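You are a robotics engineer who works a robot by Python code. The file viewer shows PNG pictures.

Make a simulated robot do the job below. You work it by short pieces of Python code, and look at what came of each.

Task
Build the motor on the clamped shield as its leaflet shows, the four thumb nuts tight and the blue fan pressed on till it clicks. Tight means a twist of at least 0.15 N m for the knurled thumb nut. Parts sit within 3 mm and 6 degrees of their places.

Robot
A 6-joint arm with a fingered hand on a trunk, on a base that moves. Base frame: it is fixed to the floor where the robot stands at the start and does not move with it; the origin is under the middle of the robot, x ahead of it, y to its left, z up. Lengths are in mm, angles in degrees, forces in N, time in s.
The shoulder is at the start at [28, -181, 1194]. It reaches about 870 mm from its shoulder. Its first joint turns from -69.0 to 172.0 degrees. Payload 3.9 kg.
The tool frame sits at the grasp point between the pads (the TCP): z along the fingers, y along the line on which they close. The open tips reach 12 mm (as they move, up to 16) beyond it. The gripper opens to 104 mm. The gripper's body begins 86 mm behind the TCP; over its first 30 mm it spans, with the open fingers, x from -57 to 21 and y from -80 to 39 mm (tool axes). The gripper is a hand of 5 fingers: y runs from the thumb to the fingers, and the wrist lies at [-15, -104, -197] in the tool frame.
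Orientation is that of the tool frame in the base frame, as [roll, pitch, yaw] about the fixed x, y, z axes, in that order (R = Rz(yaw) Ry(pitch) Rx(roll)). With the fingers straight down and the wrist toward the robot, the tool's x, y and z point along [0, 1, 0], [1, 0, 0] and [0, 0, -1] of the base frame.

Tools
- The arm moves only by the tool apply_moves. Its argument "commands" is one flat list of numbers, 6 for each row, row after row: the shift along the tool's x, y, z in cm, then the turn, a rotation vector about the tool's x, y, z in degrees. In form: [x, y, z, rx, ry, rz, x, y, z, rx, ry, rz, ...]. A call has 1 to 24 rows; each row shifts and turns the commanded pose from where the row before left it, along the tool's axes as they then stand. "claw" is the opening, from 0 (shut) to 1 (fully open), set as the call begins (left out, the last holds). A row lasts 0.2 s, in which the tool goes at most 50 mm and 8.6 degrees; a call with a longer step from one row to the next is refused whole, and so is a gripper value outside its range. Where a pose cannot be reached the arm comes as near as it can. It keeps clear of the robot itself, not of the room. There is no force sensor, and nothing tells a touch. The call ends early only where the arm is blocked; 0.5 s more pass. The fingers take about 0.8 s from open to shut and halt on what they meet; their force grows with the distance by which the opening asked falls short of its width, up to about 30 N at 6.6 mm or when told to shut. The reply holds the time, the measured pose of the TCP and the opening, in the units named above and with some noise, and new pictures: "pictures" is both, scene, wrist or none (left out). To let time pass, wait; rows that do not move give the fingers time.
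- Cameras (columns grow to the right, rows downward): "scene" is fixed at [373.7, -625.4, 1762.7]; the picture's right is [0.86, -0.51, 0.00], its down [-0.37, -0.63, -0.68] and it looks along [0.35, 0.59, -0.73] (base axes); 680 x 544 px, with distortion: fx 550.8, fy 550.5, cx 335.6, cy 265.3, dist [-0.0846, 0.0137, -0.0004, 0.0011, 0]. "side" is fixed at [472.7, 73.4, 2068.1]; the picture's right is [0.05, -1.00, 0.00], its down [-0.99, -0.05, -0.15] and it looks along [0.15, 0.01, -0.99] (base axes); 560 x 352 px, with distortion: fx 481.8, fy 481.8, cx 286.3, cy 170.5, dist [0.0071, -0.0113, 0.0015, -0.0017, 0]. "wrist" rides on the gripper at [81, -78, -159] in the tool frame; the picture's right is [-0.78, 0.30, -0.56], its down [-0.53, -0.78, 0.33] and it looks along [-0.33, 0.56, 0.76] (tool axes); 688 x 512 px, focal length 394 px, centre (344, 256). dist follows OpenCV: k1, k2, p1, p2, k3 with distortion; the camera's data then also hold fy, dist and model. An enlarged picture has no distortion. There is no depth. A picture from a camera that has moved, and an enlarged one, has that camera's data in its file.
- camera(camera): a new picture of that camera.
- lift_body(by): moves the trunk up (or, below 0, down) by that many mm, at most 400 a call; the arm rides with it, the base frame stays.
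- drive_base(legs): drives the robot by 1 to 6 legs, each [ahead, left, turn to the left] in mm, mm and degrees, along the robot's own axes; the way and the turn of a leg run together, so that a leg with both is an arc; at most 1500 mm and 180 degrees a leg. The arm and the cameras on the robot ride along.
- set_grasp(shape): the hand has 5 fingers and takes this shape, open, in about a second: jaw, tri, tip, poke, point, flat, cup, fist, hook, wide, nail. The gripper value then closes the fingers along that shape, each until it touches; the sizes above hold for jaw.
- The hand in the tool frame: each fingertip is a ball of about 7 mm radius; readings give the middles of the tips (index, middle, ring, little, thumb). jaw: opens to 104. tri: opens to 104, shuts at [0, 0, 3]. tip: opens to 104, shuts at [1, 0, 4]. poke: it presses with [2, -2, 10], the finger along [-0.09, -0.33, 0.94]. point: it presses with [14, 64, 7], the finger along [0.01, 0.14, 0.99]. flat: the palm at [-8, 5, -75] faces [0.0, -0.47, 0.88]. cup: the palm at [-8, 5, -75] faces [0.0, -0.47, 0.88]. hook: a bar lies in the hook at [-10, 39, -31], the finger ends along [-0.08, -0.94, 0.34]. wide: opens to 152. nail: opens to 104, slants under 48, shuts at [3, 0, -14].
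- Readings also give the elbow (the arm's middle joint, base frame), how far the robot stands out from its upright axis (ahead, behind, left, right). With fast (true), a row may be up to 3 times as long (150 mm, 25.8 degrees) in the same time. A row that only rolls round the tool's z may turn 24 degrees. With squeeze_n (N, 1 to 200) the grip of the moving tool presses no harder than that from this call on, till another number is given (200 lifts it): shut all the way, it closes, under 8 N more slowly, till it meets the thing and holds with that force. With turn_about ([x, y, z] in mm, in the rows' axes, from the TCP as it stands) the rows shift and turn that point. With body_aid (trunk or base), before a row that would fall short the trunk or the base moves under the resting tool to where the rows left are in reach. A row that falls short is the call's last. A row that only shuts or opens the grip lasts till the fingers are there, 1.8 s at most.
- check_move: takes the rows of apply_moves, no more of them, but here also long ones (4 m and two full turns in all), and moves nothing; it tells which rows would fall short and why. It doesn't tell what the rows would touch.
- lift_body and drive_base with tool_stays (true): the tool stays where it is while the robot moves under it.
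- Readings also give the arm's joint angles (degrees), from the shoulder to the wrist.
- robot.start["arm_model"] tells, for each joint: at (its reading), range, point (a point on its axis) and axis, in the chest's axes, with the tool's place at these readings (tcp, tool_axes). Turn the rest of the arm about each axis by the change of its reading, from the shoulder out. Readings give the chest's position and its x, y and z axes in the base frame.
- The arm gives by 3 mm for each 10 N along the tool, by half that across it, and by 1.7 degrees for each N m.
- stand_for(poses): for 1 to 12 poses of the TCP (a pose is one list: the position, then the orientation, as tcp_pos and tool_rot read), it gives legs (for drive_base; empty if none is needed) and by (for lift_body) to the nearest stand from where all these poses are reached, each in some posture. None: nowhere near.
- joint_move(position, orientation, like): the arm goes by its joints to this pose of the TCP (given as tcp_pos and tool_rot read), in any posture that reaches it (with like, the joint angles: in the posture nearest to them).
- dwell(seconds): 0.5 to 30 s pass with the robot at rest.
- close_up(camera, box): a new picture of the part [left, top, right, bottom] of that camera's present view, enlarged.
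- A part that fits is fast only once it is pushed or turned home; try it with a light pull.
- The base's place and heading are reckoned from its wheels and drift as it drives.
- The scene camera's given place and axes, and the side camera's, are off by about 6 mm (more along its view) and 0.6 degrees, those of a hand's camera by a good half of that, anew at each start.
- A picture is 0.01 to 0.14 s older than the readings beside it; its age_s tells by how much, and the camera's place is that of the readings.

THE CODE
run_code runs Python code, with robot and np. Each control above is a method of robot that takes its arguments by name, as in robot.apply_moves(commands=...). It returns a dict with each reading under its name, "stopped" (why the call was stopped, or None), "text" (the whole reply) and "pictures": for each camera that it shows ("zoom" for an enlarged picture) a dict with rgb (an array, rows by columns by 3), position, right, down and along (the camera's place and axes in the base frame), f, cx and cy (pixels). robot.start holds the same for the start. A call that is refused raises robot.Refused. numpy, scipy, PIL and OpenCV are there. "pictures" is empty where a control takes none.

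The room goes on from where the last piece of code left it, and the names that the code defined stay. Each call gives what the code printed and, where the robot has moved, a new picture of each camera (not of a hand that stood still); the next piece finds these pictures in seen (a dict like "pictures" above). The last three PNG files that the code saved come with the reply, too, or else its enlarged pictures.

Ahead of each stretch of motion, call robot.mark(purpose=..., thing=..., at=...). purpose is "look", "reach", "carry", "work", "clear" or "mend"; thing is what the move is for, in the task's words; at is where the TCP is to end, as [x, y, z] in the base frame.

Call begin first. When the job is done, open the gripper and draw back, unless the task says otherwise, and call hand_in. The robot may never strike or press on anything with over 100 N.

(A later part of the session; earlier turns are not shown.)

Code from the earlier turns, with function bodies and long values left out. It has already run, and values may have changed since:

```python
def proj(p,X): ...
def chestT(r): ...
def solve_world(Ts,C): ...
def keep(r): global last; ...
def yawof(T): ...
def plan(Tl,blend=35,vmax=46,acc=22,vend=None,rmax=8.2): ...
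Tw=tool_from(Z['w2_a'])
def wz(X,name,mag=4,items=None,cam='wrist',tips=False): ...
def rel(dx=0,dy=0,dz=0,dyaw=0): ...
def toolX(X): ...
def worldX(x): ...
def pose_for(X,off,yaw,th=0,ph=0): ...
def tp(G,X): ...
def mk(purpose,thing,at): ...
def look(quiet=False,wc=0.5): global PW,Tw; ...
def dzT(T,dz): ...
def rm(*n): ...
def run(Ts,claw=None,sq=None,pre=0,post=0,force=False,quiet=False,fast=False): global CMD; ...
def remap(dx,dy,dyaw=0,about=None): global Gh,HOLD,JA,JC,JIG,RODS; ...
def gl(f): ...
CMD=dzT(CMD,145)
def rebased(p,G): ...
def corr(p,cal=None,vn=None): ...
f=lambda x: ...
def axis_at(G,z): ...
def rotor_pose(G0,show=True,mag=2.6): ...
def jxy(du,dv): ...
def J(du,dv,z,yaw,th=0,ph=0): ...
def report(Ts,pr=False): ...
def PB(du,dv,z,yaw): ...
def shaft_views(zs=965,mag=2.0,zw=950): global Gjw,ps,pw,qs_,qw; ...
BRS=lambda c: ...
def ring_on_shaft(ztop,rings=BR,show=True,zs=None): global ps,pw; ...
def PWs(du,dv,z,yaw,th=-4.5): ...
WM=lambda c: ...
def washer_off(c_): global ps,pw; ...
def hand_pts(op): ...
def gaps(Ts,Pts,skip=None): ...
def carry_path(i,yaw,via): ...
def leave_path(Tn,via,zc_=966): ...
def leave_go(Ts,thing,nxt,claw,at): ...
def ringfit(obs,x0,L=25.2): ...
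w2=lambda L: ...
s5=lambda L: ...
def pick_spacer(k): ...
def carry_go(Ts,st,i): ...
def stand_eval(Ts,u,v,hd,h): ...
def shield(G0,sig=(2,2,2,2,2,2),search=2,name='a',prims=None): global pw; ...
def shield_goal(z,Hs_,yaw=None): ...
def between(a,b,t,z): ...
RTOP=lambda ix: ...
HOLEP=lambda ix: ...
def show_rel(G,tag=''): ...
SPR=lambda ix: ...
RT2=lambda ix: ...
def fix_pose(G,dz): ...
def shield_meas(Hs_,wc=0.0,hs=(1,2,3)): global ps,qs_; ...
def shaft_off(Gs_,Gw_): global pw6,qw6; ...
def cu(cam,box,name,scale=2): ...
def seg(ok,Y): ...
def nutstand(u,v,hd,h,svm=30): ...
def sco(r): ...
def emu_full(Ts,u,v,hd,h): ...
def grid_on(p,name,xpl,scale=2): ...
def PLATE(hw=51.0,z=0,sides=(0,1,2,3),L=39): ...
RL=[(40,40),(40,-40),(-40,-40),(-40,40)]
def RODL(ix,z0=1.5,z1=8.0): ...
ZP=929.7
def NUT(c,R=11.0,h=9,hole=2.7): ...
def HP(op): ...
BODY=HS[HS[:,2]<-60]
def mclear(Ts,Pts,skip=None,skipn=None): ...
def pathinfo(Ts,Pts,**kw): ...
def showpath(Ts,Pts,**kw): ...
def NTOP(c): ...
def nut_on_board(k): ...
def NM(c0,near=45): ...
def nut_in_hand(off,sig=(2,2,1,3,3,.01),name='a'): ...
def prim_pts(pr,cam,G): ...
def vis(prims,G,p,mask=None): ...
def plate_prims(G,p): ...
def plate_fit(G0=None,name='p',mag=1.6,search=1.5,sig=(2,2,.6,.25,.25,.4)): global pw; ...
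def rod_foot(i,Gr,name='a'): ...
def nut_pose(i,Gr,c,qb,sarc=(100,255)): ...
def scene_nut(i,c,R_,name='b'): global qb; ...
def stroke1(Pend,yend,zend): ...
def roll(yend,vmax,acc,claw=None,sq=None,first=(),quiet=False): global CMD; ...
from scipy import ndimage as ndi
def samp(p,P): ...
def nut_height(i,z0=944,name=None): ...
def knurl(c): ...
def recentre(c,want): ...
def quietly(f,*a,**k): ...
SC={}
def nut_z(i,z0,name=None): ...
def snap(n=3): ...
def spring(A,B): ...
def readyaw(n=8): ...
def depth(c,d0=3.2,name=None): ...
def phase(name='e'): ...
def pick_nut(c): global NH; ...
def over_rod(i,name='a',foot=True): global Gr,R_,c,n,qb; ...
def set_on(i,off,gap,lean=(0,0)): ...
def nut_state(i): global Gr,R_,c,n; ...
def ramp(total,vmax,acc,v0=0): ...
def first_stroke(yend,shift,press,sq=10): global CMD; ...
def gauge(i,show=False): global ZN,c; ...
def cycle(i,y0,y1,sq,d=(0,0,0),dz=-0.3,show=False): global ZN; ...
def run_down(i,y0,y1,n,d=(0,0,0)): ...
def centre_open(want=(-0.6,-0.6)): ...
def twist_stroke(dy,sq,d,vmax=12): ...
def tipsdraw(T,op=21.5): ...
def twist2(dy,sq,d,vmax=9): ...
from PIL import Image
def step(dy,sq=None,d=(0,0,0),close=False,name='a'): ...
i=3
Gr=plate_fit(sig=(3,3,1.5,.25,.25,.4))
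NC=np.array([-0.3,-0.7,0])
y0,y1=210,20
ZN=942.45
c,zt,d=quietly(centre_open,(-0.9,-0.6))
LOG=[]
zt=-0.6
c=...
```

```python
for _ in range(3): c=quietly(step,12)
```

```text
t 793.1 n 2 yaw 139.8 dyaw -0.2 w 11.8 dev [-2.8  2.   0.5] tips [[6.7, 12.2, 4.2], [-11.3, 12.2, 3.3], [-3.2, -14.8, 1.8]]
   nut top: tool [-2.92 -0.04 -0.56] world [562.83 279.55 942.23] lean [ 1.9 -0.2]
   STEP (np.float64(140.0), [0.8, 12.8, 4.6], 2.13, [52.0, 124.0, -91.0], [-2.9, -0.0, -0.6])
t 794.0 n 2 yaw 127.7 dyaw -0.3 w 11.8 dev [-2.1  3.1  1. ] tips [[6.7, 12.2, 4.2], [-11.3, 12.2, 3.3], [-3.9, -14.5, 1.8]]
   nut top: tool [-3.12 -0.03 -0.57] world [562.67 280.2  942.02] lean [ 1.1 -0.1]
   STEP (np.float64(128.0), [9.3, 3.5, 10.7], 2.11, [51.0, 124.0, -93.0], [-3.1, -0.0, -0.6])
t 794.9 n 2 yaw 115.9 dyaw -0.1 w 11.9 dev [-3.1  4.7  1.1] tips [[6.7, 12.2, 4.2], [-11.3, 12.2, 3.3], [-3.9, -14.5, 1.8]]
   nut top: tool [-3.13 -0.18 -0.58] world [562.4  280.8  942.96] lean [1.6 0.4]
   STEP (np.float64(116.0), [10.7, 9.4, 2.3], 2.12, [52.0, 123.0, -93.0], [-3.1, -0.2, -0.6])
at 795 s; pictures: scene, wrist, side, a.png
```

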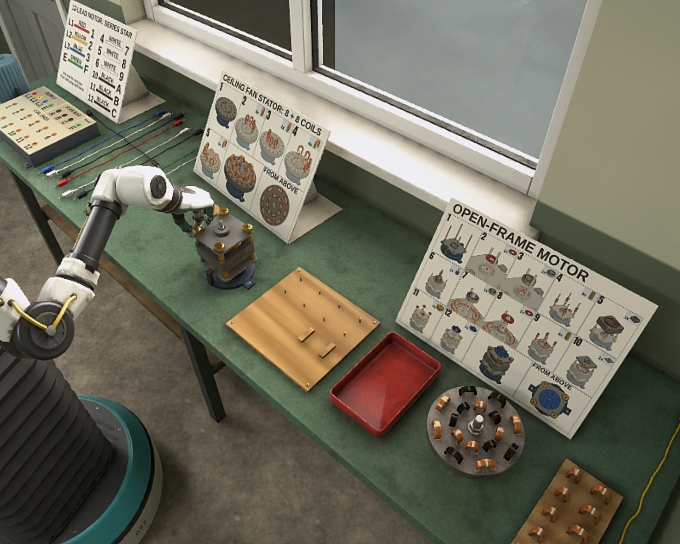

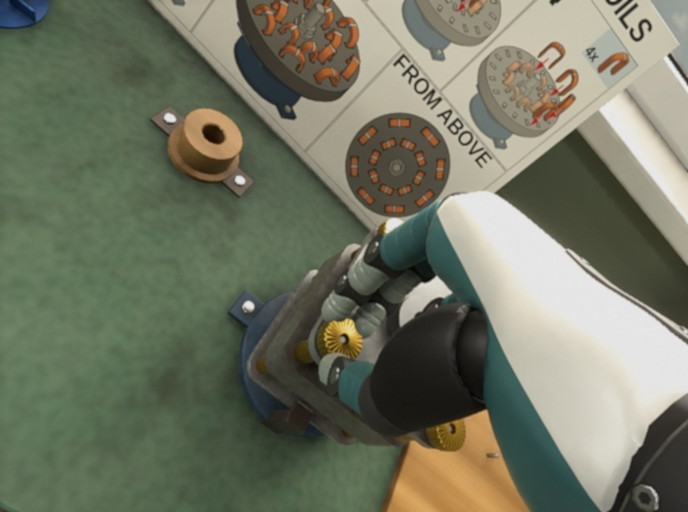

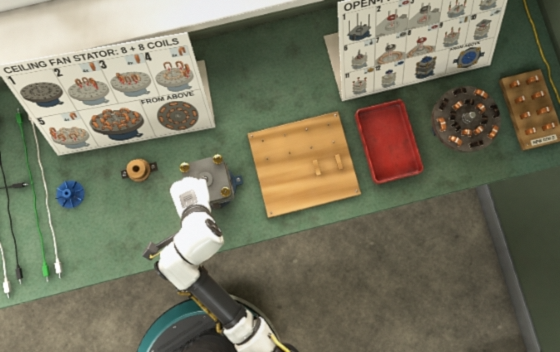

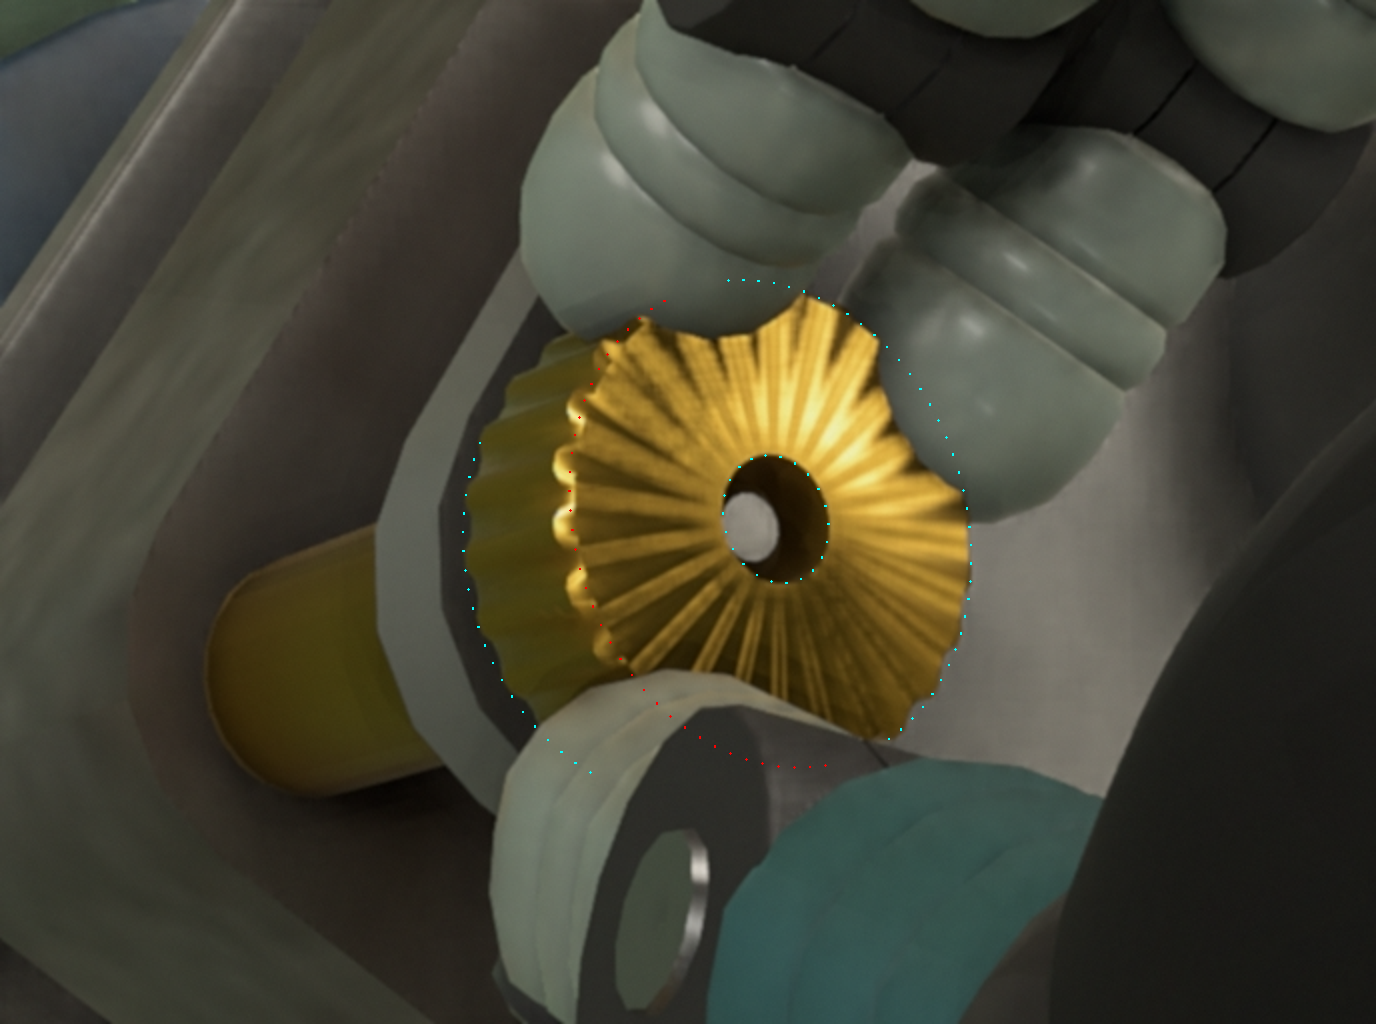

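```python
def step(dy,sq=None,d=None,close=False,name='a'):
    global CMD
    if close: r=roll(yawof(CMD)-dy,12,12,claw=0,sq=sq,first=[d,(0,0,0)])
    else: r=roll(yawof(CMD)-dy,12,12,sq=sq,first=[] if d is None else [d])
    look(True,wc=0); c,n=nut_in_hand([NC[0],NC[1],zt],sig=(2,2,.2,2,2,.01),name=name); k=[float(x) for x in knurl(c)]; t=toolX(c); F=np.array(r['fingertips'])[[0,1,4]]
    LOG.append((round(yawof(CMD),1),k,depth(c),round((F[0,0]+F[1,0])/2-F[2,0],1),t.round(1).tolist(),round(yawof(Tw)-yawof(CMD),2))); print('   STEP',LOG[-1]); return c
c=quietly(step,12,None,CMD[:3,:3]@np.array([-1.8,0,0])); c=quietly(step,12)
```

```text
t 795.8 n 3 yaw 104.1 dyaw 0.1 w 11.9 dev [-2.1  5.5  0.6] tips [[6.7, 12.2, 4.2], [-10.4, 12.9, 2.9], [-2.4, -14.9, 2.1]]
   nut top: tool [-2.74 -0.54 -0.6 ] world [563.2  280.95 942.17] lean [ 1.2 -0.7]
   STEP (np.float64(104.0), [10.7, 14.5, 7.0], 2.12, np.float64(0.5), [-2.7, -0.5, -0.6], np.float64(0.05))
t 796.7 n 2 yaw 91.9 dyaw -0.1 w 12.2 dev [-1.5  7.1  1.8] tips [[5.9, 10.0, 4.2], [-10.4, 12.9, 2.9], [-5.5, -14.6, 2.1]]
   nut top: tool [-3.17 -0.99 -0.62] world [563.22 281.66 942.55] lean [ 0.8 -1.3]
   STEP (np.float64(92.0), [4.9, 7.8, 8.8], 2.1, np.float64(3.2), [-3.2, -1.0, -0.6], np.float64(-0.08))
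at 797 s; pictures: scene, wrist, side, a.png
```

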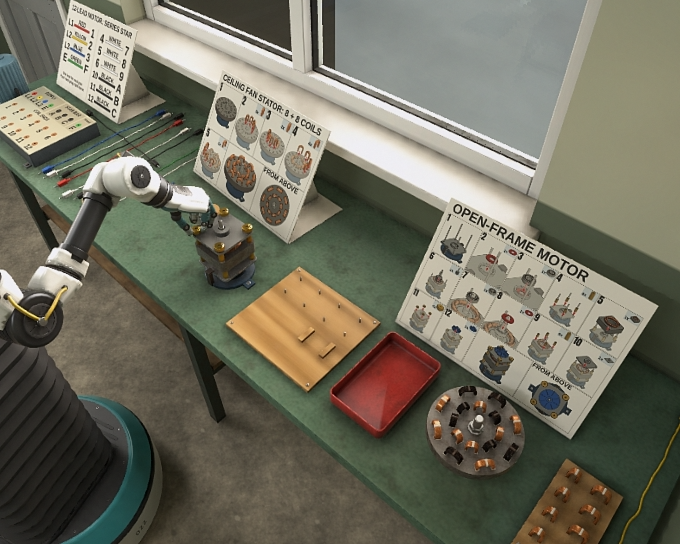

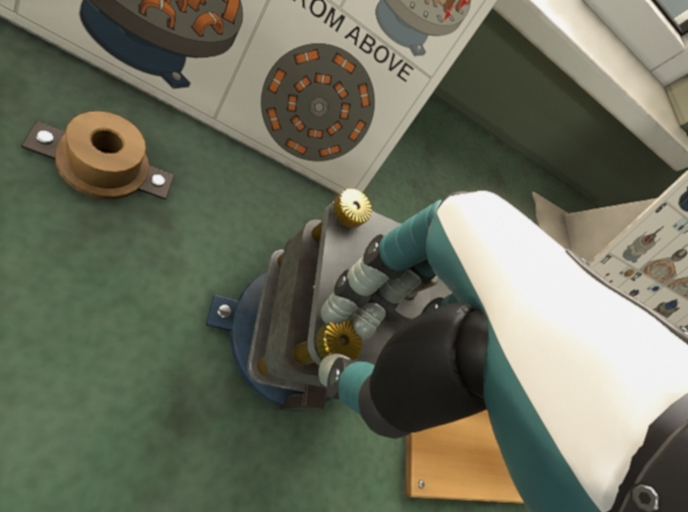

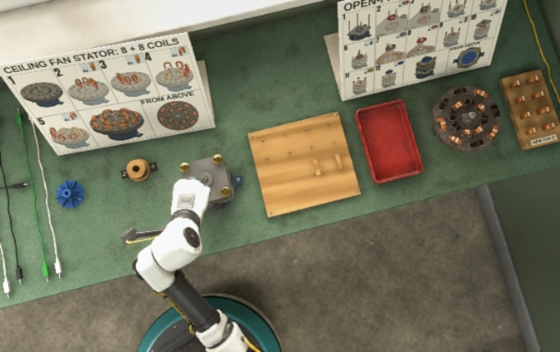

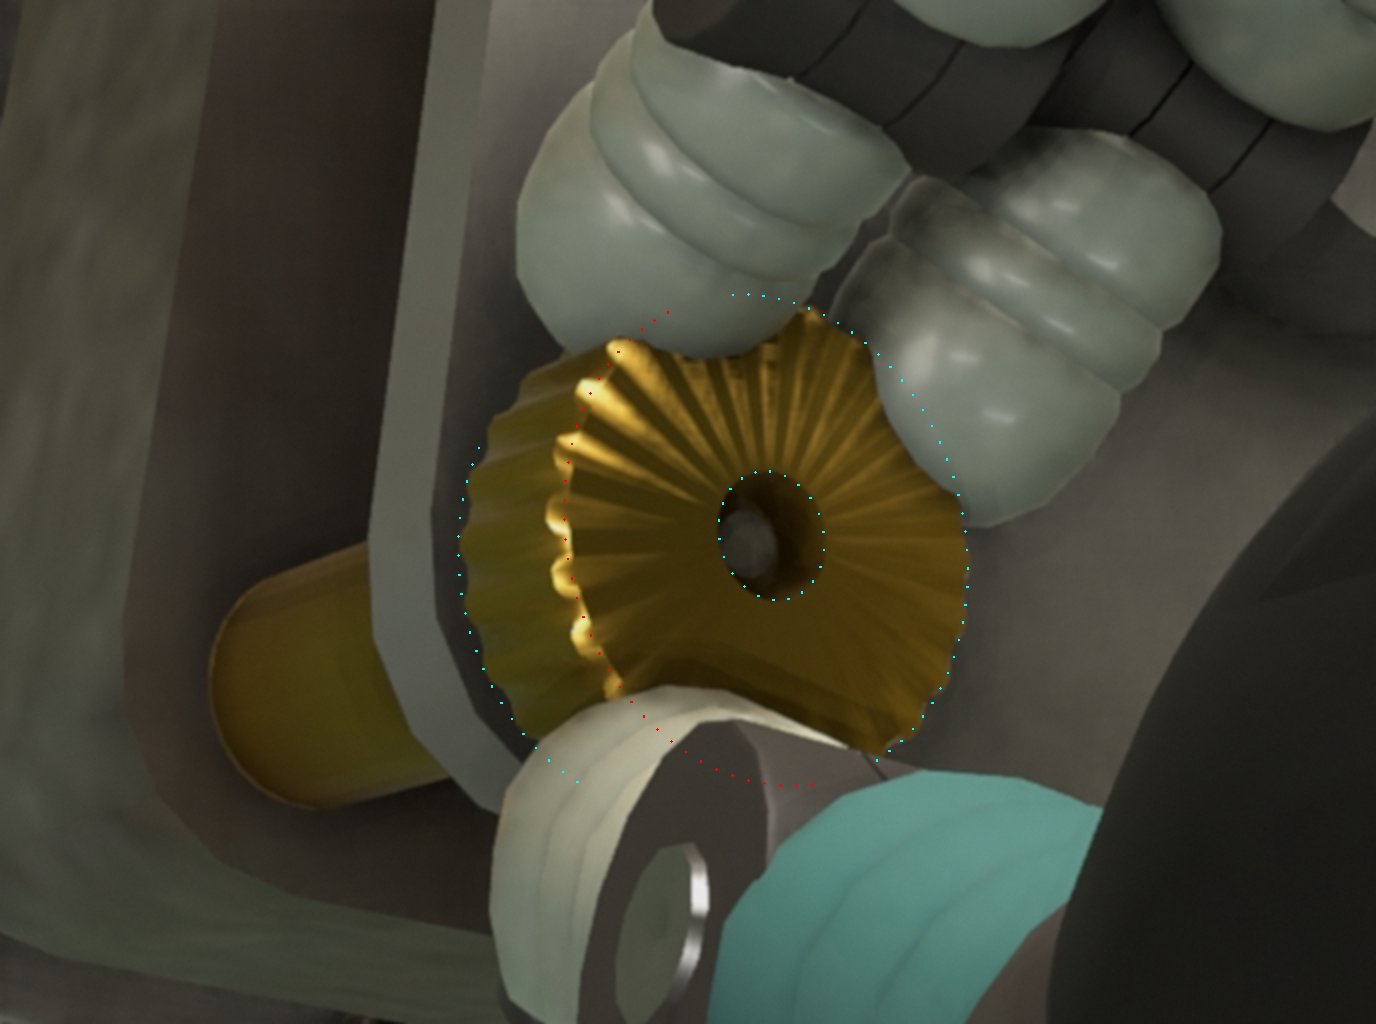

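```python
A_=snap(); r=roll(yawof(CMD),9,6,claw=0.26,first=[(0,1.5,0.8)]); B_=snap(); x=spring(A_,B_); ZN=942.4; c,zt,d=quietly(centre_open,(-0.6,-0.6)); print(zt,d,knurl(c),depth(c),nut_z(3,942.4))
```

```text
t 798.3 n 1 yaw 91.5 dyaw -0.5 w 28.8 dev [-0.5  0.8  1.1] tips [[7.7, 20.2, 4.1], [-8.2, 21.6, 3.1], [0.1, -23.1, 2.6]]
   spring [ 0.5  -3.28  0.47 -0.76 -0.03 -0.46] sd [0.14 0.08 0.09 0.03 0.06 0.02] n 73 on plate 6 mad 0.118 -> twist 0.271 Nm
   plate centre [  0.52   1.22 930.27] lean [-0.06 -0.03] yaw -0.14 holes [[0.6, 1.2], [0.5, 1.1], [0.4, 1.3], [0.6, 1.3]]
   nut top: tool [ 0.31 -1.77 -0.57] world [562.05 281.06 942.93] lean [ 0.8 -0.9]
-0.6117285775633833 [-1.19  0.88  0.  ] [np.float64(8.4), np.float64(8.7), np.float64(9.8)] 2.23 [942.33, 942.56, 942.36]
at 798 s; pictures: scene, wrist, side, a.png
```

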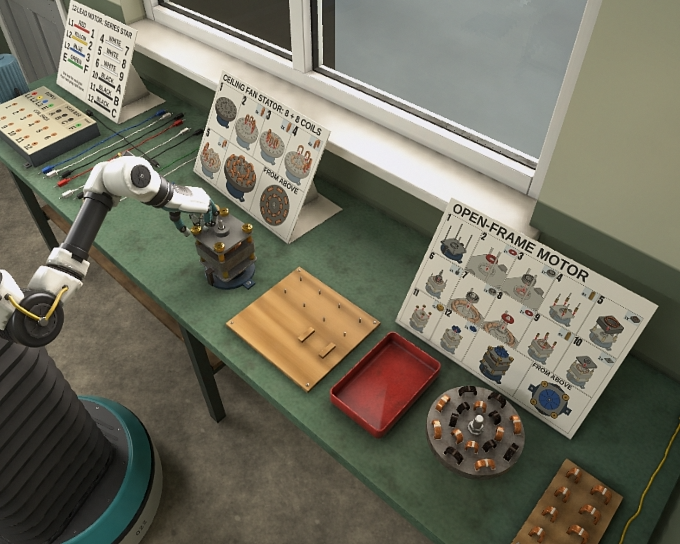

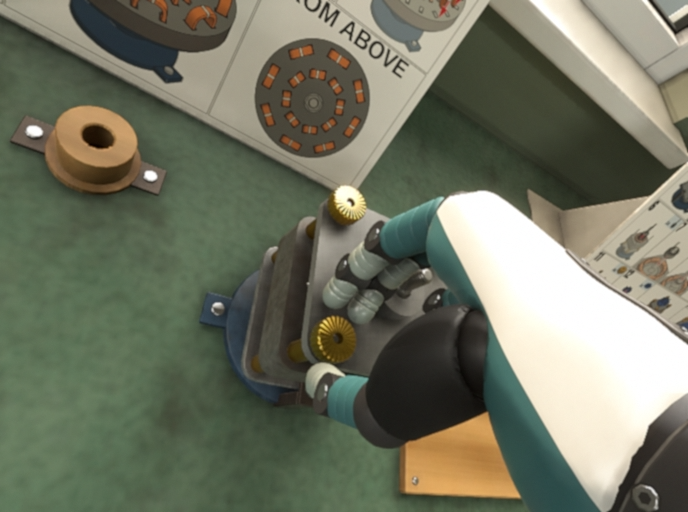

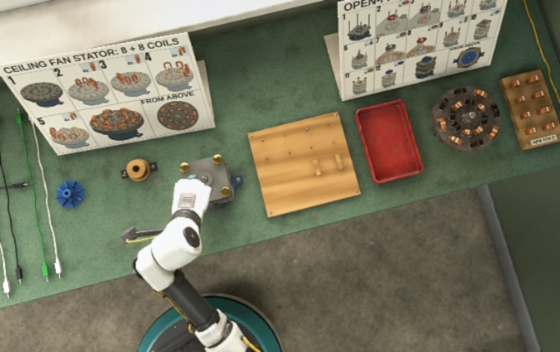

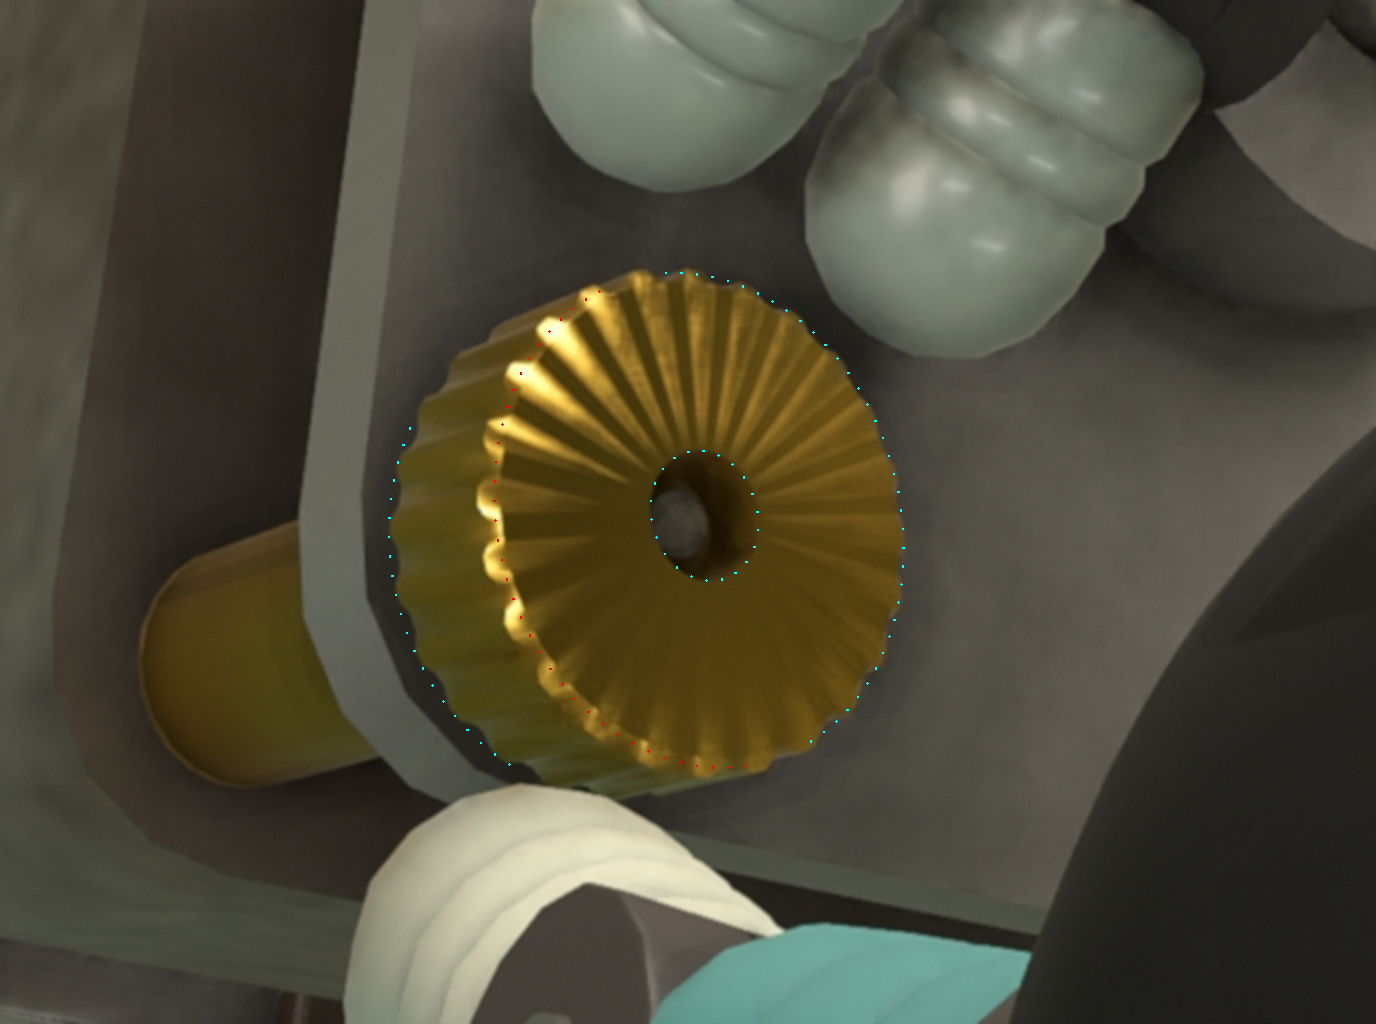

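```python
r=roll(195,22,10,first=[(-0.5,0.2,0)]); c,zt,d=quietly(centre_open,(-0.9,-0.6)); print(zt,d,knurl(c),depth(c),nut_z(3,942.4))
def sphase(i,q=None,z=942.4):
    if q is None: q=rebased(wz([*RODS[i],945],'x',6,cam='scene'),np.eye(4)); rm('x')
    c0=np.r_[RODS[i]+[-0.4,0.1],z]; th=np.radians(np.arange(0,360,0.5)); rr=np.arange(6,9.8,.3)
    P=c0+np.stack([rr[:,None]*np.cos(th),rr[:,None]*np.sin(th),np.zeros((len(rr),len(th)))],-1); g=samp(q,P).mean(0); g=g-ndi.uniform_filter1d(g,30,mode='wrap'); out=[]
    for a0 in (110,170,230):
        w=np.abs((np.degrees(th)-a0+180)%360-180)<=30; zc=(g*w*np.exp(24j*th)).sum(); out.append((round(float(np.degrees(np.angle(zc))/24%15),1),int(abs(zc))))
    return out,q
for q in SC[3][-4:]: print(sphase(3,q)[0])
```

```text
t 801.0 n 8 yaw 194.7 dyaw -0.3 w 28.3 dev [-1.1  2.2  0.2] tips [[7.7, 20.2, 4.1], [-8.2, 21.6, 3.1], [0.3, -20.3, 2.7]]
   plate centre [  0.84   0.48 929.91] lean [ 0.08 -0.03] yaw -0.25 holes [[1.1, 0.4], [0.7, 0.3], [0.6, 0.6], [1.0, 0.7]]
   nut top: tool [ 0.12 -1.57 -0.32] world [562.45 280.34 942.55] lean [1.7 0.9]
-0.37008248971617425 [-0.74 -1.2   0.  ] [np.float64(8.8), np.float64(9.6), np.float64(9.6)] 2.29 [942.42, 942.61, 942.53]
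[(11.4, 208), (9.8, 346), (9.9, 230)]
[(12.2, 74), (11.1, 826), (10.6, 656)]
[(8.7, 441), (8.0, 1682), (7.4, 833)]
[(9.1, 126), (8.1, 1275), (7.4, 864)]
at 801 s; pictures: scene, wrist, side, a.png
```

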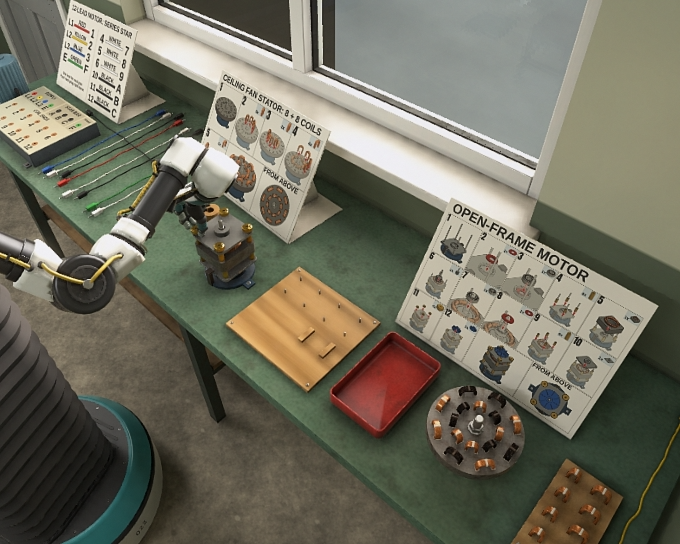

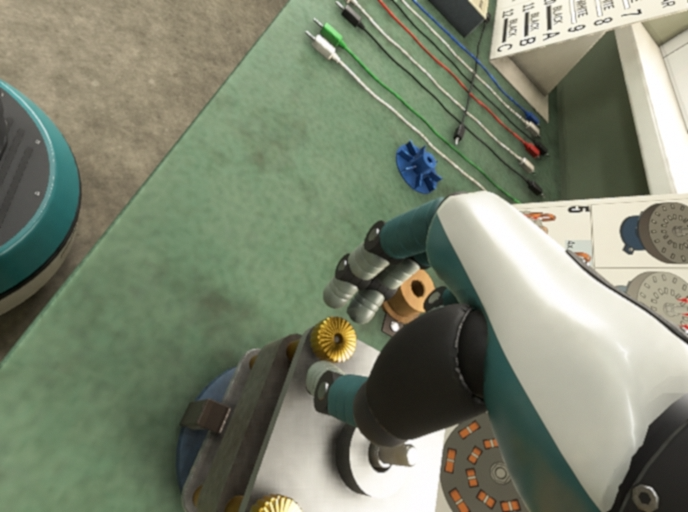

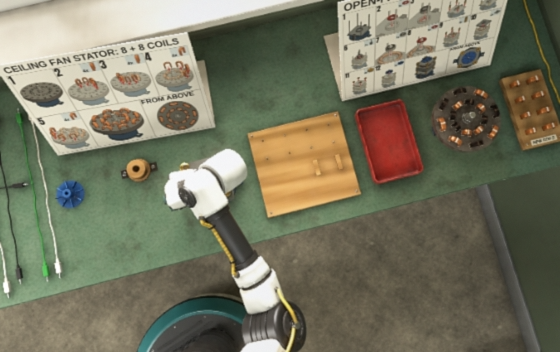

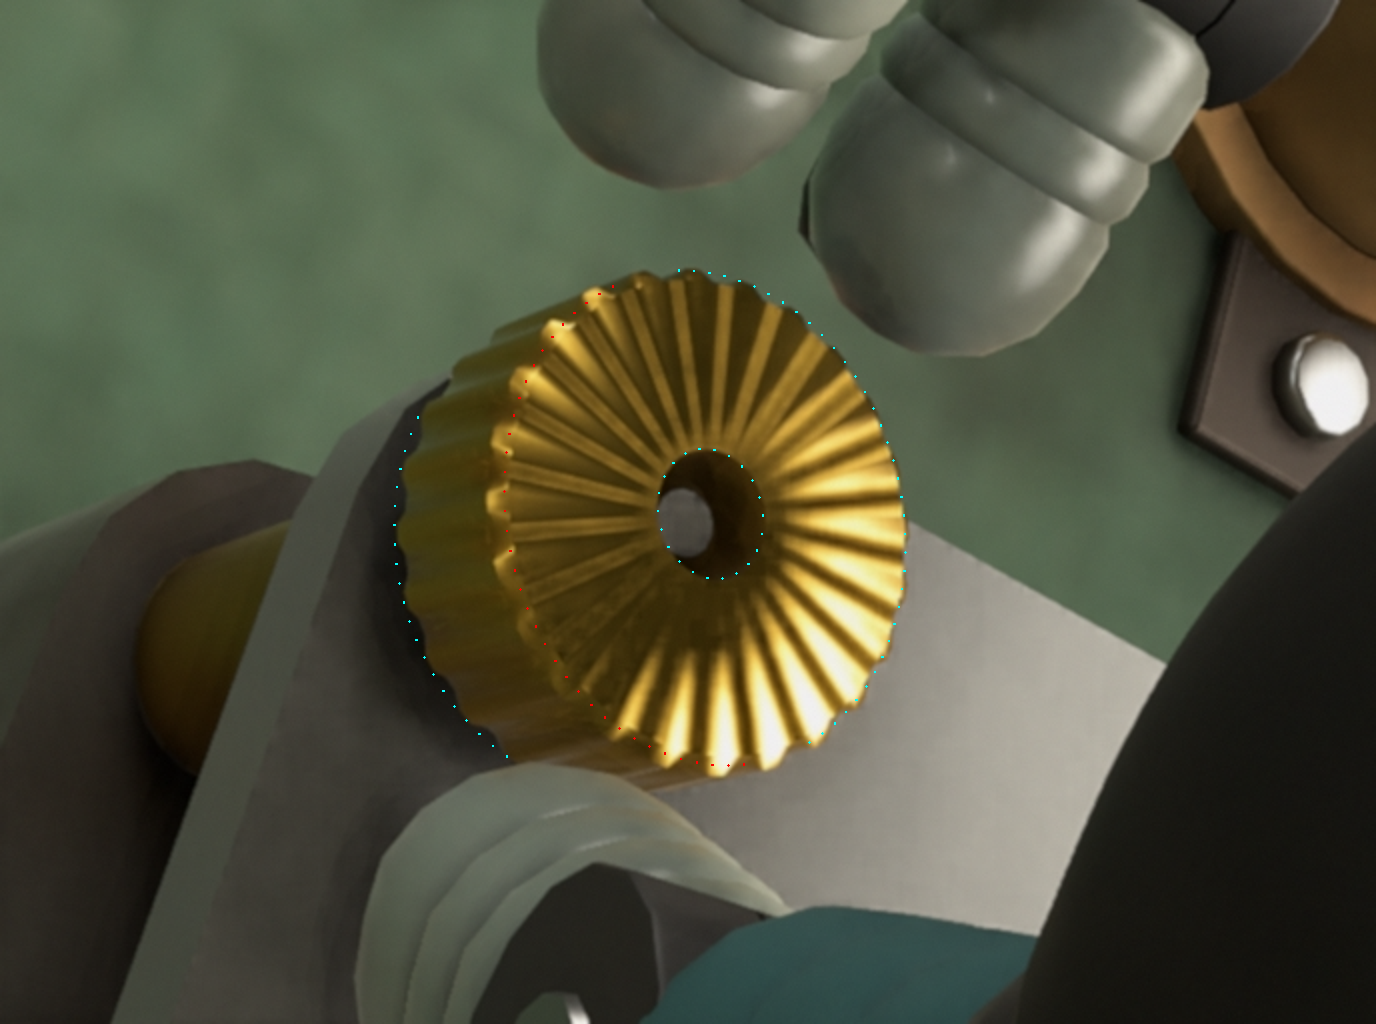

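```python
LOG=[]; PICS=[]; zt=-0.7
def step2(dy,sq=None,d=None,close=False):
    c=step(dy,sq,d,close); PICS.append(Image.open('a.png').copy()); ph,q=sphase(3); PICS.append(q); print('      scene',ph); return c
c=quietly(step2,12,17,(-0.7,-0.9,-0.3),True)
for dy in (11,10,9): c=quietly(step2,dy)
def sheet():
    n=len(PICS)//2; W=Image.new('RGB',(400*n,800))
    for k in range(n):
        W.paste(PICS[2*k].crop((350,150,1050,850)).resize((400,400)),(400*k,0)); q=PICS[2*k+1]; uv=proj(corr(q),[*RODS[3],942])
        W.paste(Image.fromarray(np.asarray(q['rgb']).astype(np.uint8)).crop((int(uv[0]-42),int(uv[1]-38),int(uv[0]+42),int(uv[1]+46))).resize((400,400),Image.LANCZOS),(400*k,400))
    W.save('a.png')
sheet()
```

```text
t 802.3 n 4 yaw 182.4 dyaw -0.6 w 15.2 dev [-0.6  1.5  1.3] tips [[8.8, 12.2, 3.8], [-9.5, 14.5, 4.3], [-0.7, -14.8, 1.5]]
   nut top: tool [-1.32 -0.24 -0.62] world [563.17 280.53 942.77] lean [1.8 0.9]
   STEP (np.float64(183.0), [10.1, 9.3, 9.7], 2.08, np.float64(0.4), [-1.3, -0.2, -0.6], np.float64(-0.53))
      scene [(8.3, 108), (9.0, 892), (7.9, 591)]
t 803.2 n 2 yaw 171.7 dyaw -0.3 w 14.3 dev [-1.1  1.7  1.4] tips [[9.1, 11.3, 2.8], [-8.2, 15.5, 3.6], [-3.1, -15.4, 2.3]]
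   nut top: tool [-1.48 -0.39 -0.61] world [563.22 280.03 942.87] lean [2.1 0.7]
   STEP (np.float64(172.0), [9.2, 8.5, 2.3], 2.07, np.float64(3.6), [-1.5, -0.4, -0.6], np.float64(-0.32))
      scene [(2.8, 8), (8.4, 859), (9.4, 105)]
t 804.0 n 2 yaw 161.8 dyaw -0.2 w 14.4 dev [-2.5  2.5  0.7] tips [[9.1, 11.3, 2.8], [-9.6, 14.0, 3.8], [-1.7, -15.1, 2.2]]
   nut top: tool [-1.78 -0.16 -0.63] world [562.48 281.33 942.72] lean [ 2.1 -0.2]
   STEP (np.float64(162.0), [6.4, 7.3, 0.7], 2.07, np.float64(1.4), [-1.8, -0.2, -0.6], np.float64(-0.2))
      scene [(10.2, 2), (14.2, 18), (8.1, 8)]
t 804.9 n 2 yaw 152.8 dyaw -0.2 w 14.1 dev [-2.8  2.7  0.7] tips [[9.1, 11.3, 2.8], [-7.6, 15.0, 4.7], [-1.7, -15.1, 2.2]]
   nut top: tool [-1.89  0.06 -0.65] world [561.81 281.27 943.08] lean [ 2.6 -0.8]
   STEP (np.float64(153.0), [13.6, 8.9, 0.5], 2.05, np.float64(2.4), [-1.9, 0.1, -0.7], np.float64(-0.2))
      scene [(6.5, 17), (13.2, 16), (6.9, 124)]
at 805 s; pictures: scene, wrist, side, a.png
```

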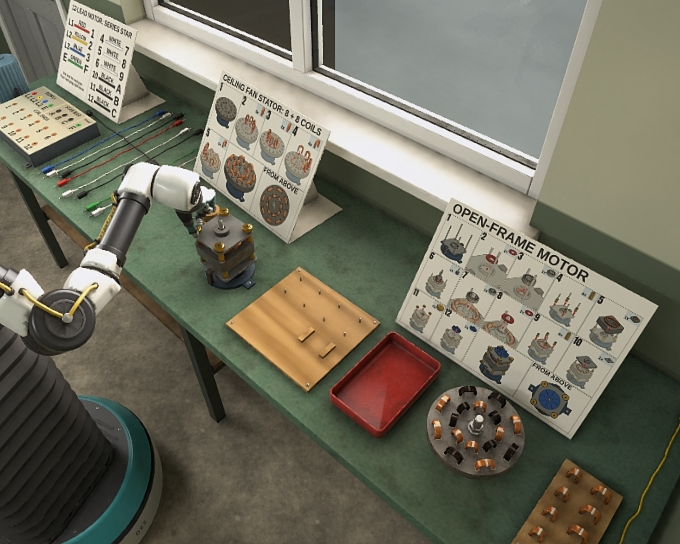

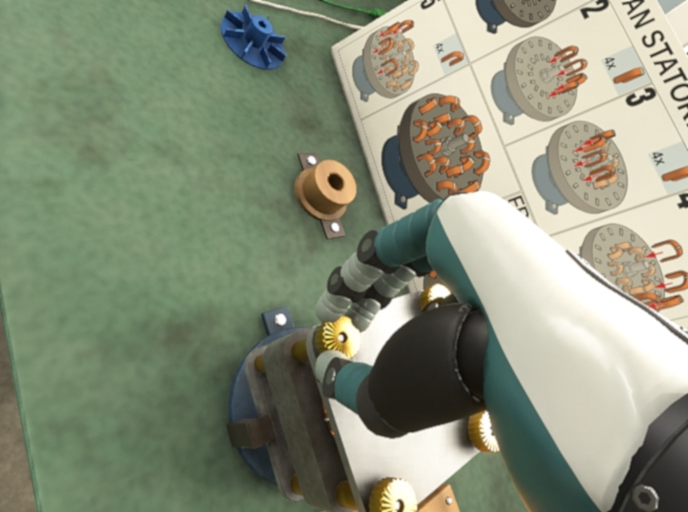

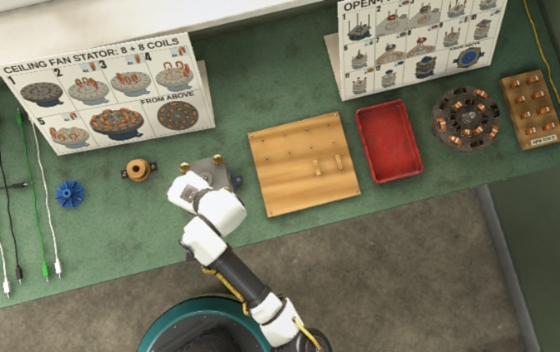

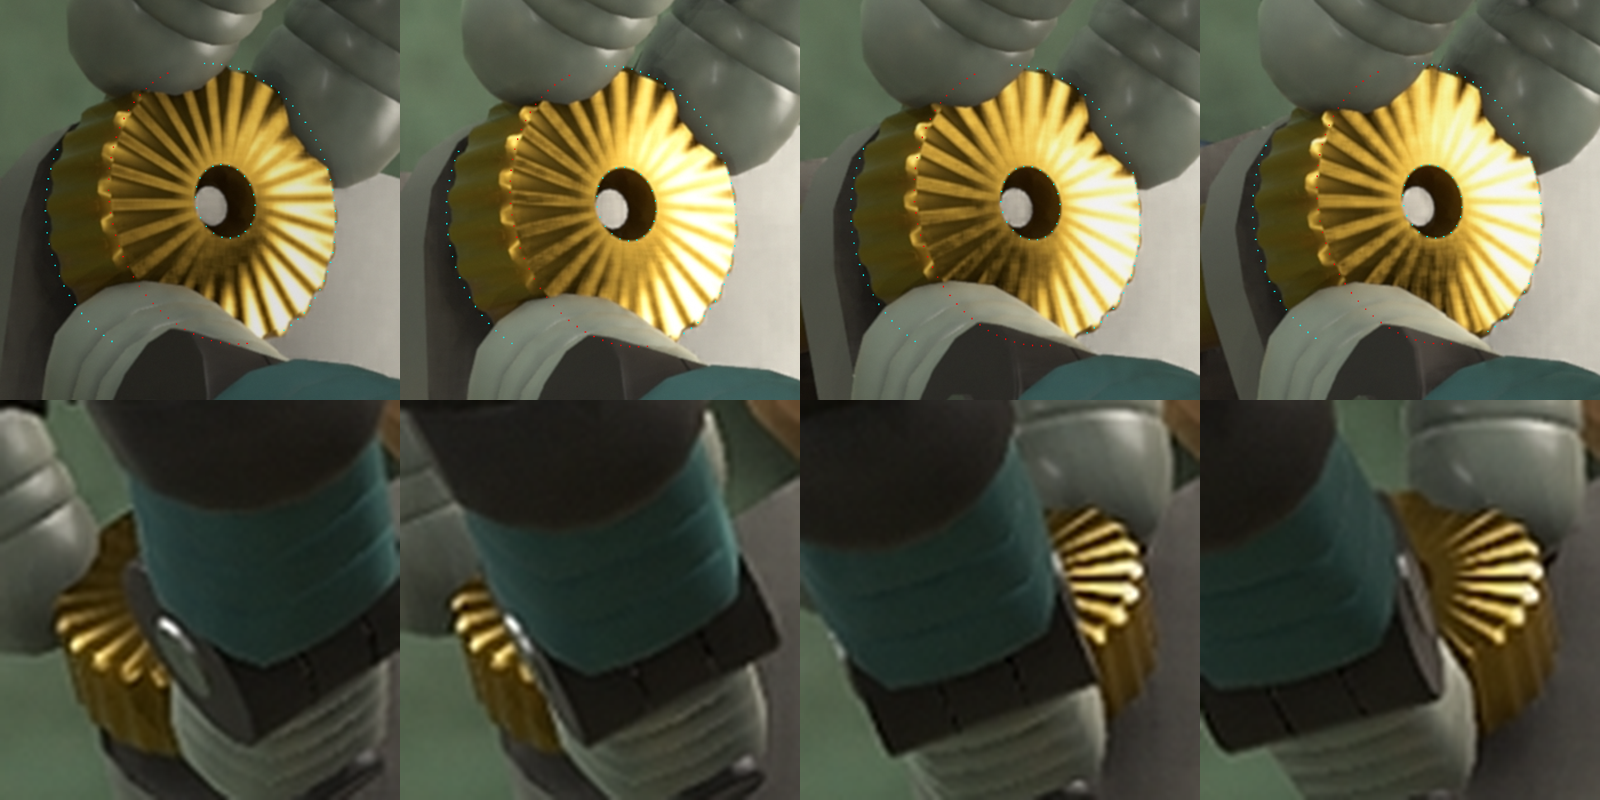

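```python
PICS=[]
for k_,dy in enumerate((12,11,10)): c=quietly(step2,dy,27 if k_==0 else None)
sheet()
```

```text
t 805.8 n 2 yaw 141.0 dyaw 0.0 w 8.3 dev [-2.   7.6  2.5] tips [[7.2, 8.6, 3.1], [-12.1, 9.9, 3.1], [11.3, 3.2, -1.8]]
   nut top: tool [-1.72  1.51 -0.7 ] world [563.69 286.78 944.35] lean [ 1.6 -0. ]
   STEP (np.float64(141.0), [1.7, 12.8, 6.4], 1.53, np.float64(-13.8), [-1.7, 1.5, -0.7], np.float64(0.02))
      scene [(7.8, 57), (7.9, 554), (7.2, 396)]
<string>:8: RuntimeWarning: invalid value encountered in scalar divide
t 806.8 n 2 yaw 129.4 dyaw -0.6 w 2.9 dev [2.6 6.4 5.9] tips [[5.1, 8.0, 3.6], [-7.9, 6.5, 4.8], [8.1, 4.2, -3.7]]
   nut top: tool [-2.18  0.65 -0.71] world [568.52 284.34 947.75] lean [-0.6  0.1]
   STEP (np.float64(130.0), [12.9, 9.7, 10.8], nan, np.float64(-9.5), [-2.2, 0.7, -0.7], np.float64(-0.55))
      scene [(9.3, 245), (8.2, 1959), (7.5, 1026)]
t 807.7 n 2 yaw 120.0 dyaw 0.0 w 0.2 dev [3.7 4.6 5.7] tips [[11.0, 4.7, 3.4], [-8.3, 7.3, 3.9], [2.2, 7.5, -3.7]]
   nut top: tool [-1.05 -4.36 -0.79] world [564.21 280.48 947.96] lean [-1.7  0.8]
   STEP (np.float64(120.0), [11.3, 5.2, 6.2], 4.87, np.float64(-0.9), [-1.0, -4.4, -0.8], np.float64(-0.07))
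      scene [(9.1, 301), (8.2, 1744), (7.4, 917)]
at 808 s; pictures: scene, wrist, side, a.png
```

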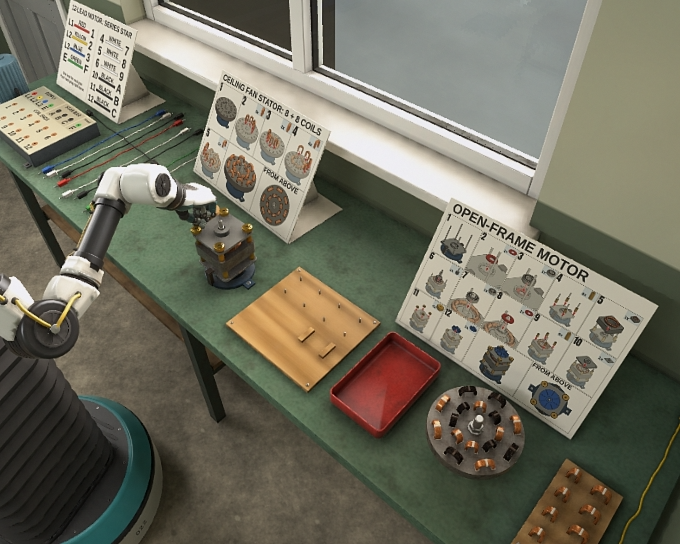

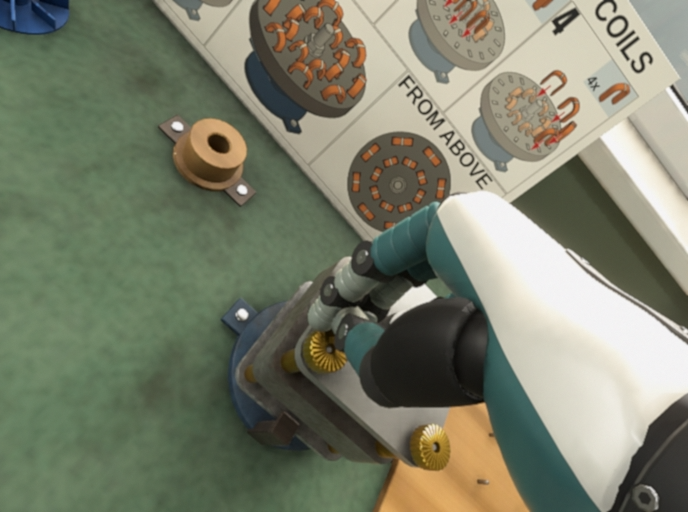

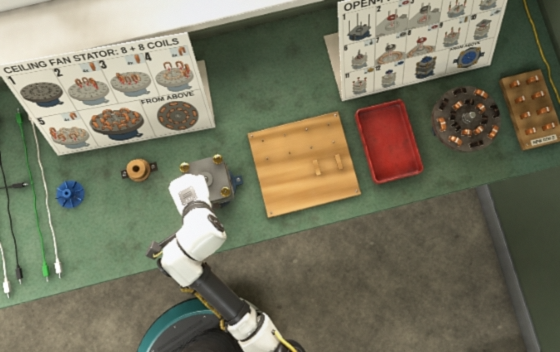

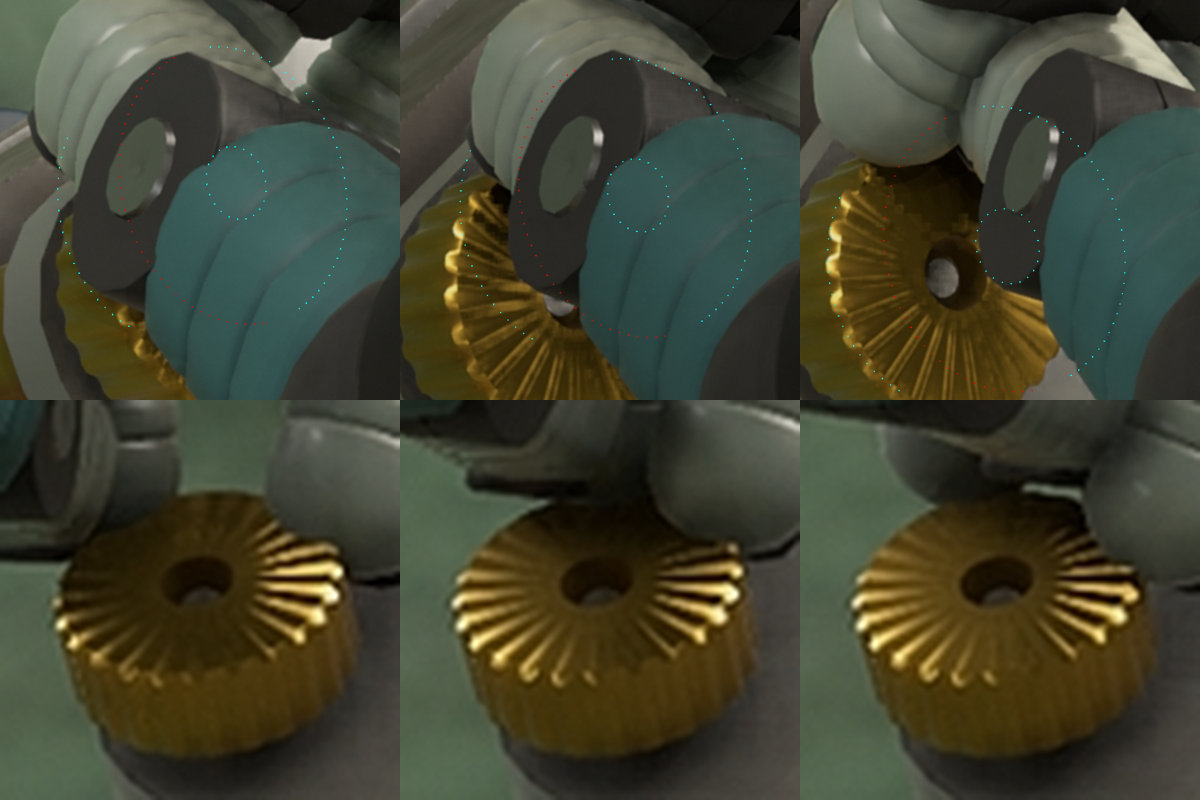

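```python
DONE=[2,0,1,3]
ys=list(range(200,-10,-10)); print(ys)
for k in (0,2):
    Ts=[pose_for([*RODS[k],941],(-0.3,-0.7,0),y) for y in ys]
    print(k,'clear',mclear(Ts,np.r_[HP(21)[HP(21)[:,2]<-3],BODY],skip=k).round().tolist()); Q,m,sv,Ps=solve_world(np.array(Ts),chestT(last)); print('  m',m.round().tolist()); print('  sv',sv.round().tolist())
print(CMD[:3,3],yawof(CMD))
```

```text
[200, 190, 180, 170, 160, 150, 140, 130, 120, 110, 100, 90, 80, 70, 60, 50, 40, 30, 20, 10, 0]
0 clear [16.0, 14.0, 10.0, 8.0, 6.0, 6.0, 7.0, 9.0, 12.0, 16.0, 16.0, 16.0, 15.0, 13.0, 12.0, 12.0, 12.0, 12.0, 10.0, 6.0, 4.0]
  m [16.0, 21.0, 27.0, 33.0, 37.0, 41.0, 43.0, 44.0, 44.0, 42.0, 40.0, 38.0, 35.0, 32.0, 29.0, 25.0, 21.0, 18.0, 14.0, 11.0, 9.0]
  sv [41.0, 55.0, 65.0, 74.0, 81.0, 88.0, 93.0, 95.0, 96.0, 98.0, 100.0, 102.0, 103.0, 105.0, 105.0, 103.0, 98.0, 91.0, 81.0, 69.0, 55.0]
2 clear [10.0, 6.0, 4.0, 2.0, 1.0, 5.0, 3.0, 3.0, 5.0, 7.0, 11.0, 12.0, 12.0, 12.0, 12.0, 13.0, 15.0, 16.0, 16.0, 14.0, 10.0]
  m [19.0, 28.0, 37.0, 46.0, 48.0, 43.0, 40.0, 38.0, 36.0, 35.0, 35.0, 36.0, 34.0, 28.0, 24.0, 19.0, 14.0, 10.0, 6.0, 1.0, -99.0]
  sv [59.0, 61.0, 60.0, 59.0, 58.0, 56.0, 56.0, 57.0, 59.0, 63.0, 66.0, 71.0, 76.0, 81.0, 85.0, 90.0, 94.0, 97.0, 99.0, 98.0, 95.0]
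[563.63 278.94 941.24] 119.99999999999997
at 808 s; pictures: none, as the robot has not moved
```

```python
mk('clear','thumb nut',[*RODS[3],960])
r=run([rel(1,1,5),rel(1.5,1.5,11)])
i=2; Th=pose_for([*(RODS[i]+[1.0,0.5]),957],NC,115)
Ts=plan([CMD,rel(0,0,14),dzT(Th,9),Th],blend=[10,8],vmax=30,acc=14,vend=8); showpath(Ts,HP(23))
mk('reach','thumb nut',[*RODS[i],941])
r=run(Ts,claw=0.3)
def over_nut(i):
    global c,Gr
    look(True,wc=0); Gr=plate_fit(sig=(2,2,1.5,.25,.25,.4),search=2.5); rm('p'); c0=tp(Gr,[*RL[i],942.4-ZP]); c,n=nut_in_hand(toolX(c0),sig=(2,2,.15,2,2,.01)); print('   vs plate',(c-c0).round(2))
    d=c-worldX([-0.9,-0.6,-1.3]); print('   step',d.round(2),'knurl',[float(x) for x in knurl(c)],'depth',depth(c),'scene',sphase(i)[0]); return d
d=quietly(over_nut,i)
```

```text
t 808.7 n 2 pos [567.3, 281.2, 951.2] rot [179.6, -0.3, 119.6] w 0.3 dev [ 2.2  0.8 -1. ] m 33 sv 73
{'n': 6, 'm': -99.0, 'sv': 29.0, 'q2': 33.0, 'step': 85.0, 'c': [11.0, 8.0, 5.0, 9.0, 12.0, 8.0]}
    [(-36, 39, 961, 120), (-37, 19, 966, 119), (-38, -8, 966, 117), (-38, -28, 966, 116), (-38, -39, 962, 115), (-38, -39, 957, 115)]
t 810.3 n 6 pos [585.3, 204.6, 956.7] rot [179.8, -0.3, 114.7] w 31.2 dev [-1.2  0.3 -0.3] m 31 sv 52
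   plate centre [  0.4   -0.03 929.83] lean [0.   0.05] yaw -0.17 holes [[0.5, -0.1], [0.3, -0.2], [0.3, 0.0], [0.5, 0.1]]
   nut top: tool [-1.34 -0.79 14.58] world [584.96 203.54 942.53] lean [ 2.5 -0.2]
   vs plate [-0.31  0.3  -0.04]
   step [  0.01  -0.38 -15.88] knurl [8.0, 7.7, 13.7] depth 2.18 scene [(7.8, 256), (6.5, 1417), (5.2, 554)]
at 810 s; pictures: scene, wrist, side, a.png
```

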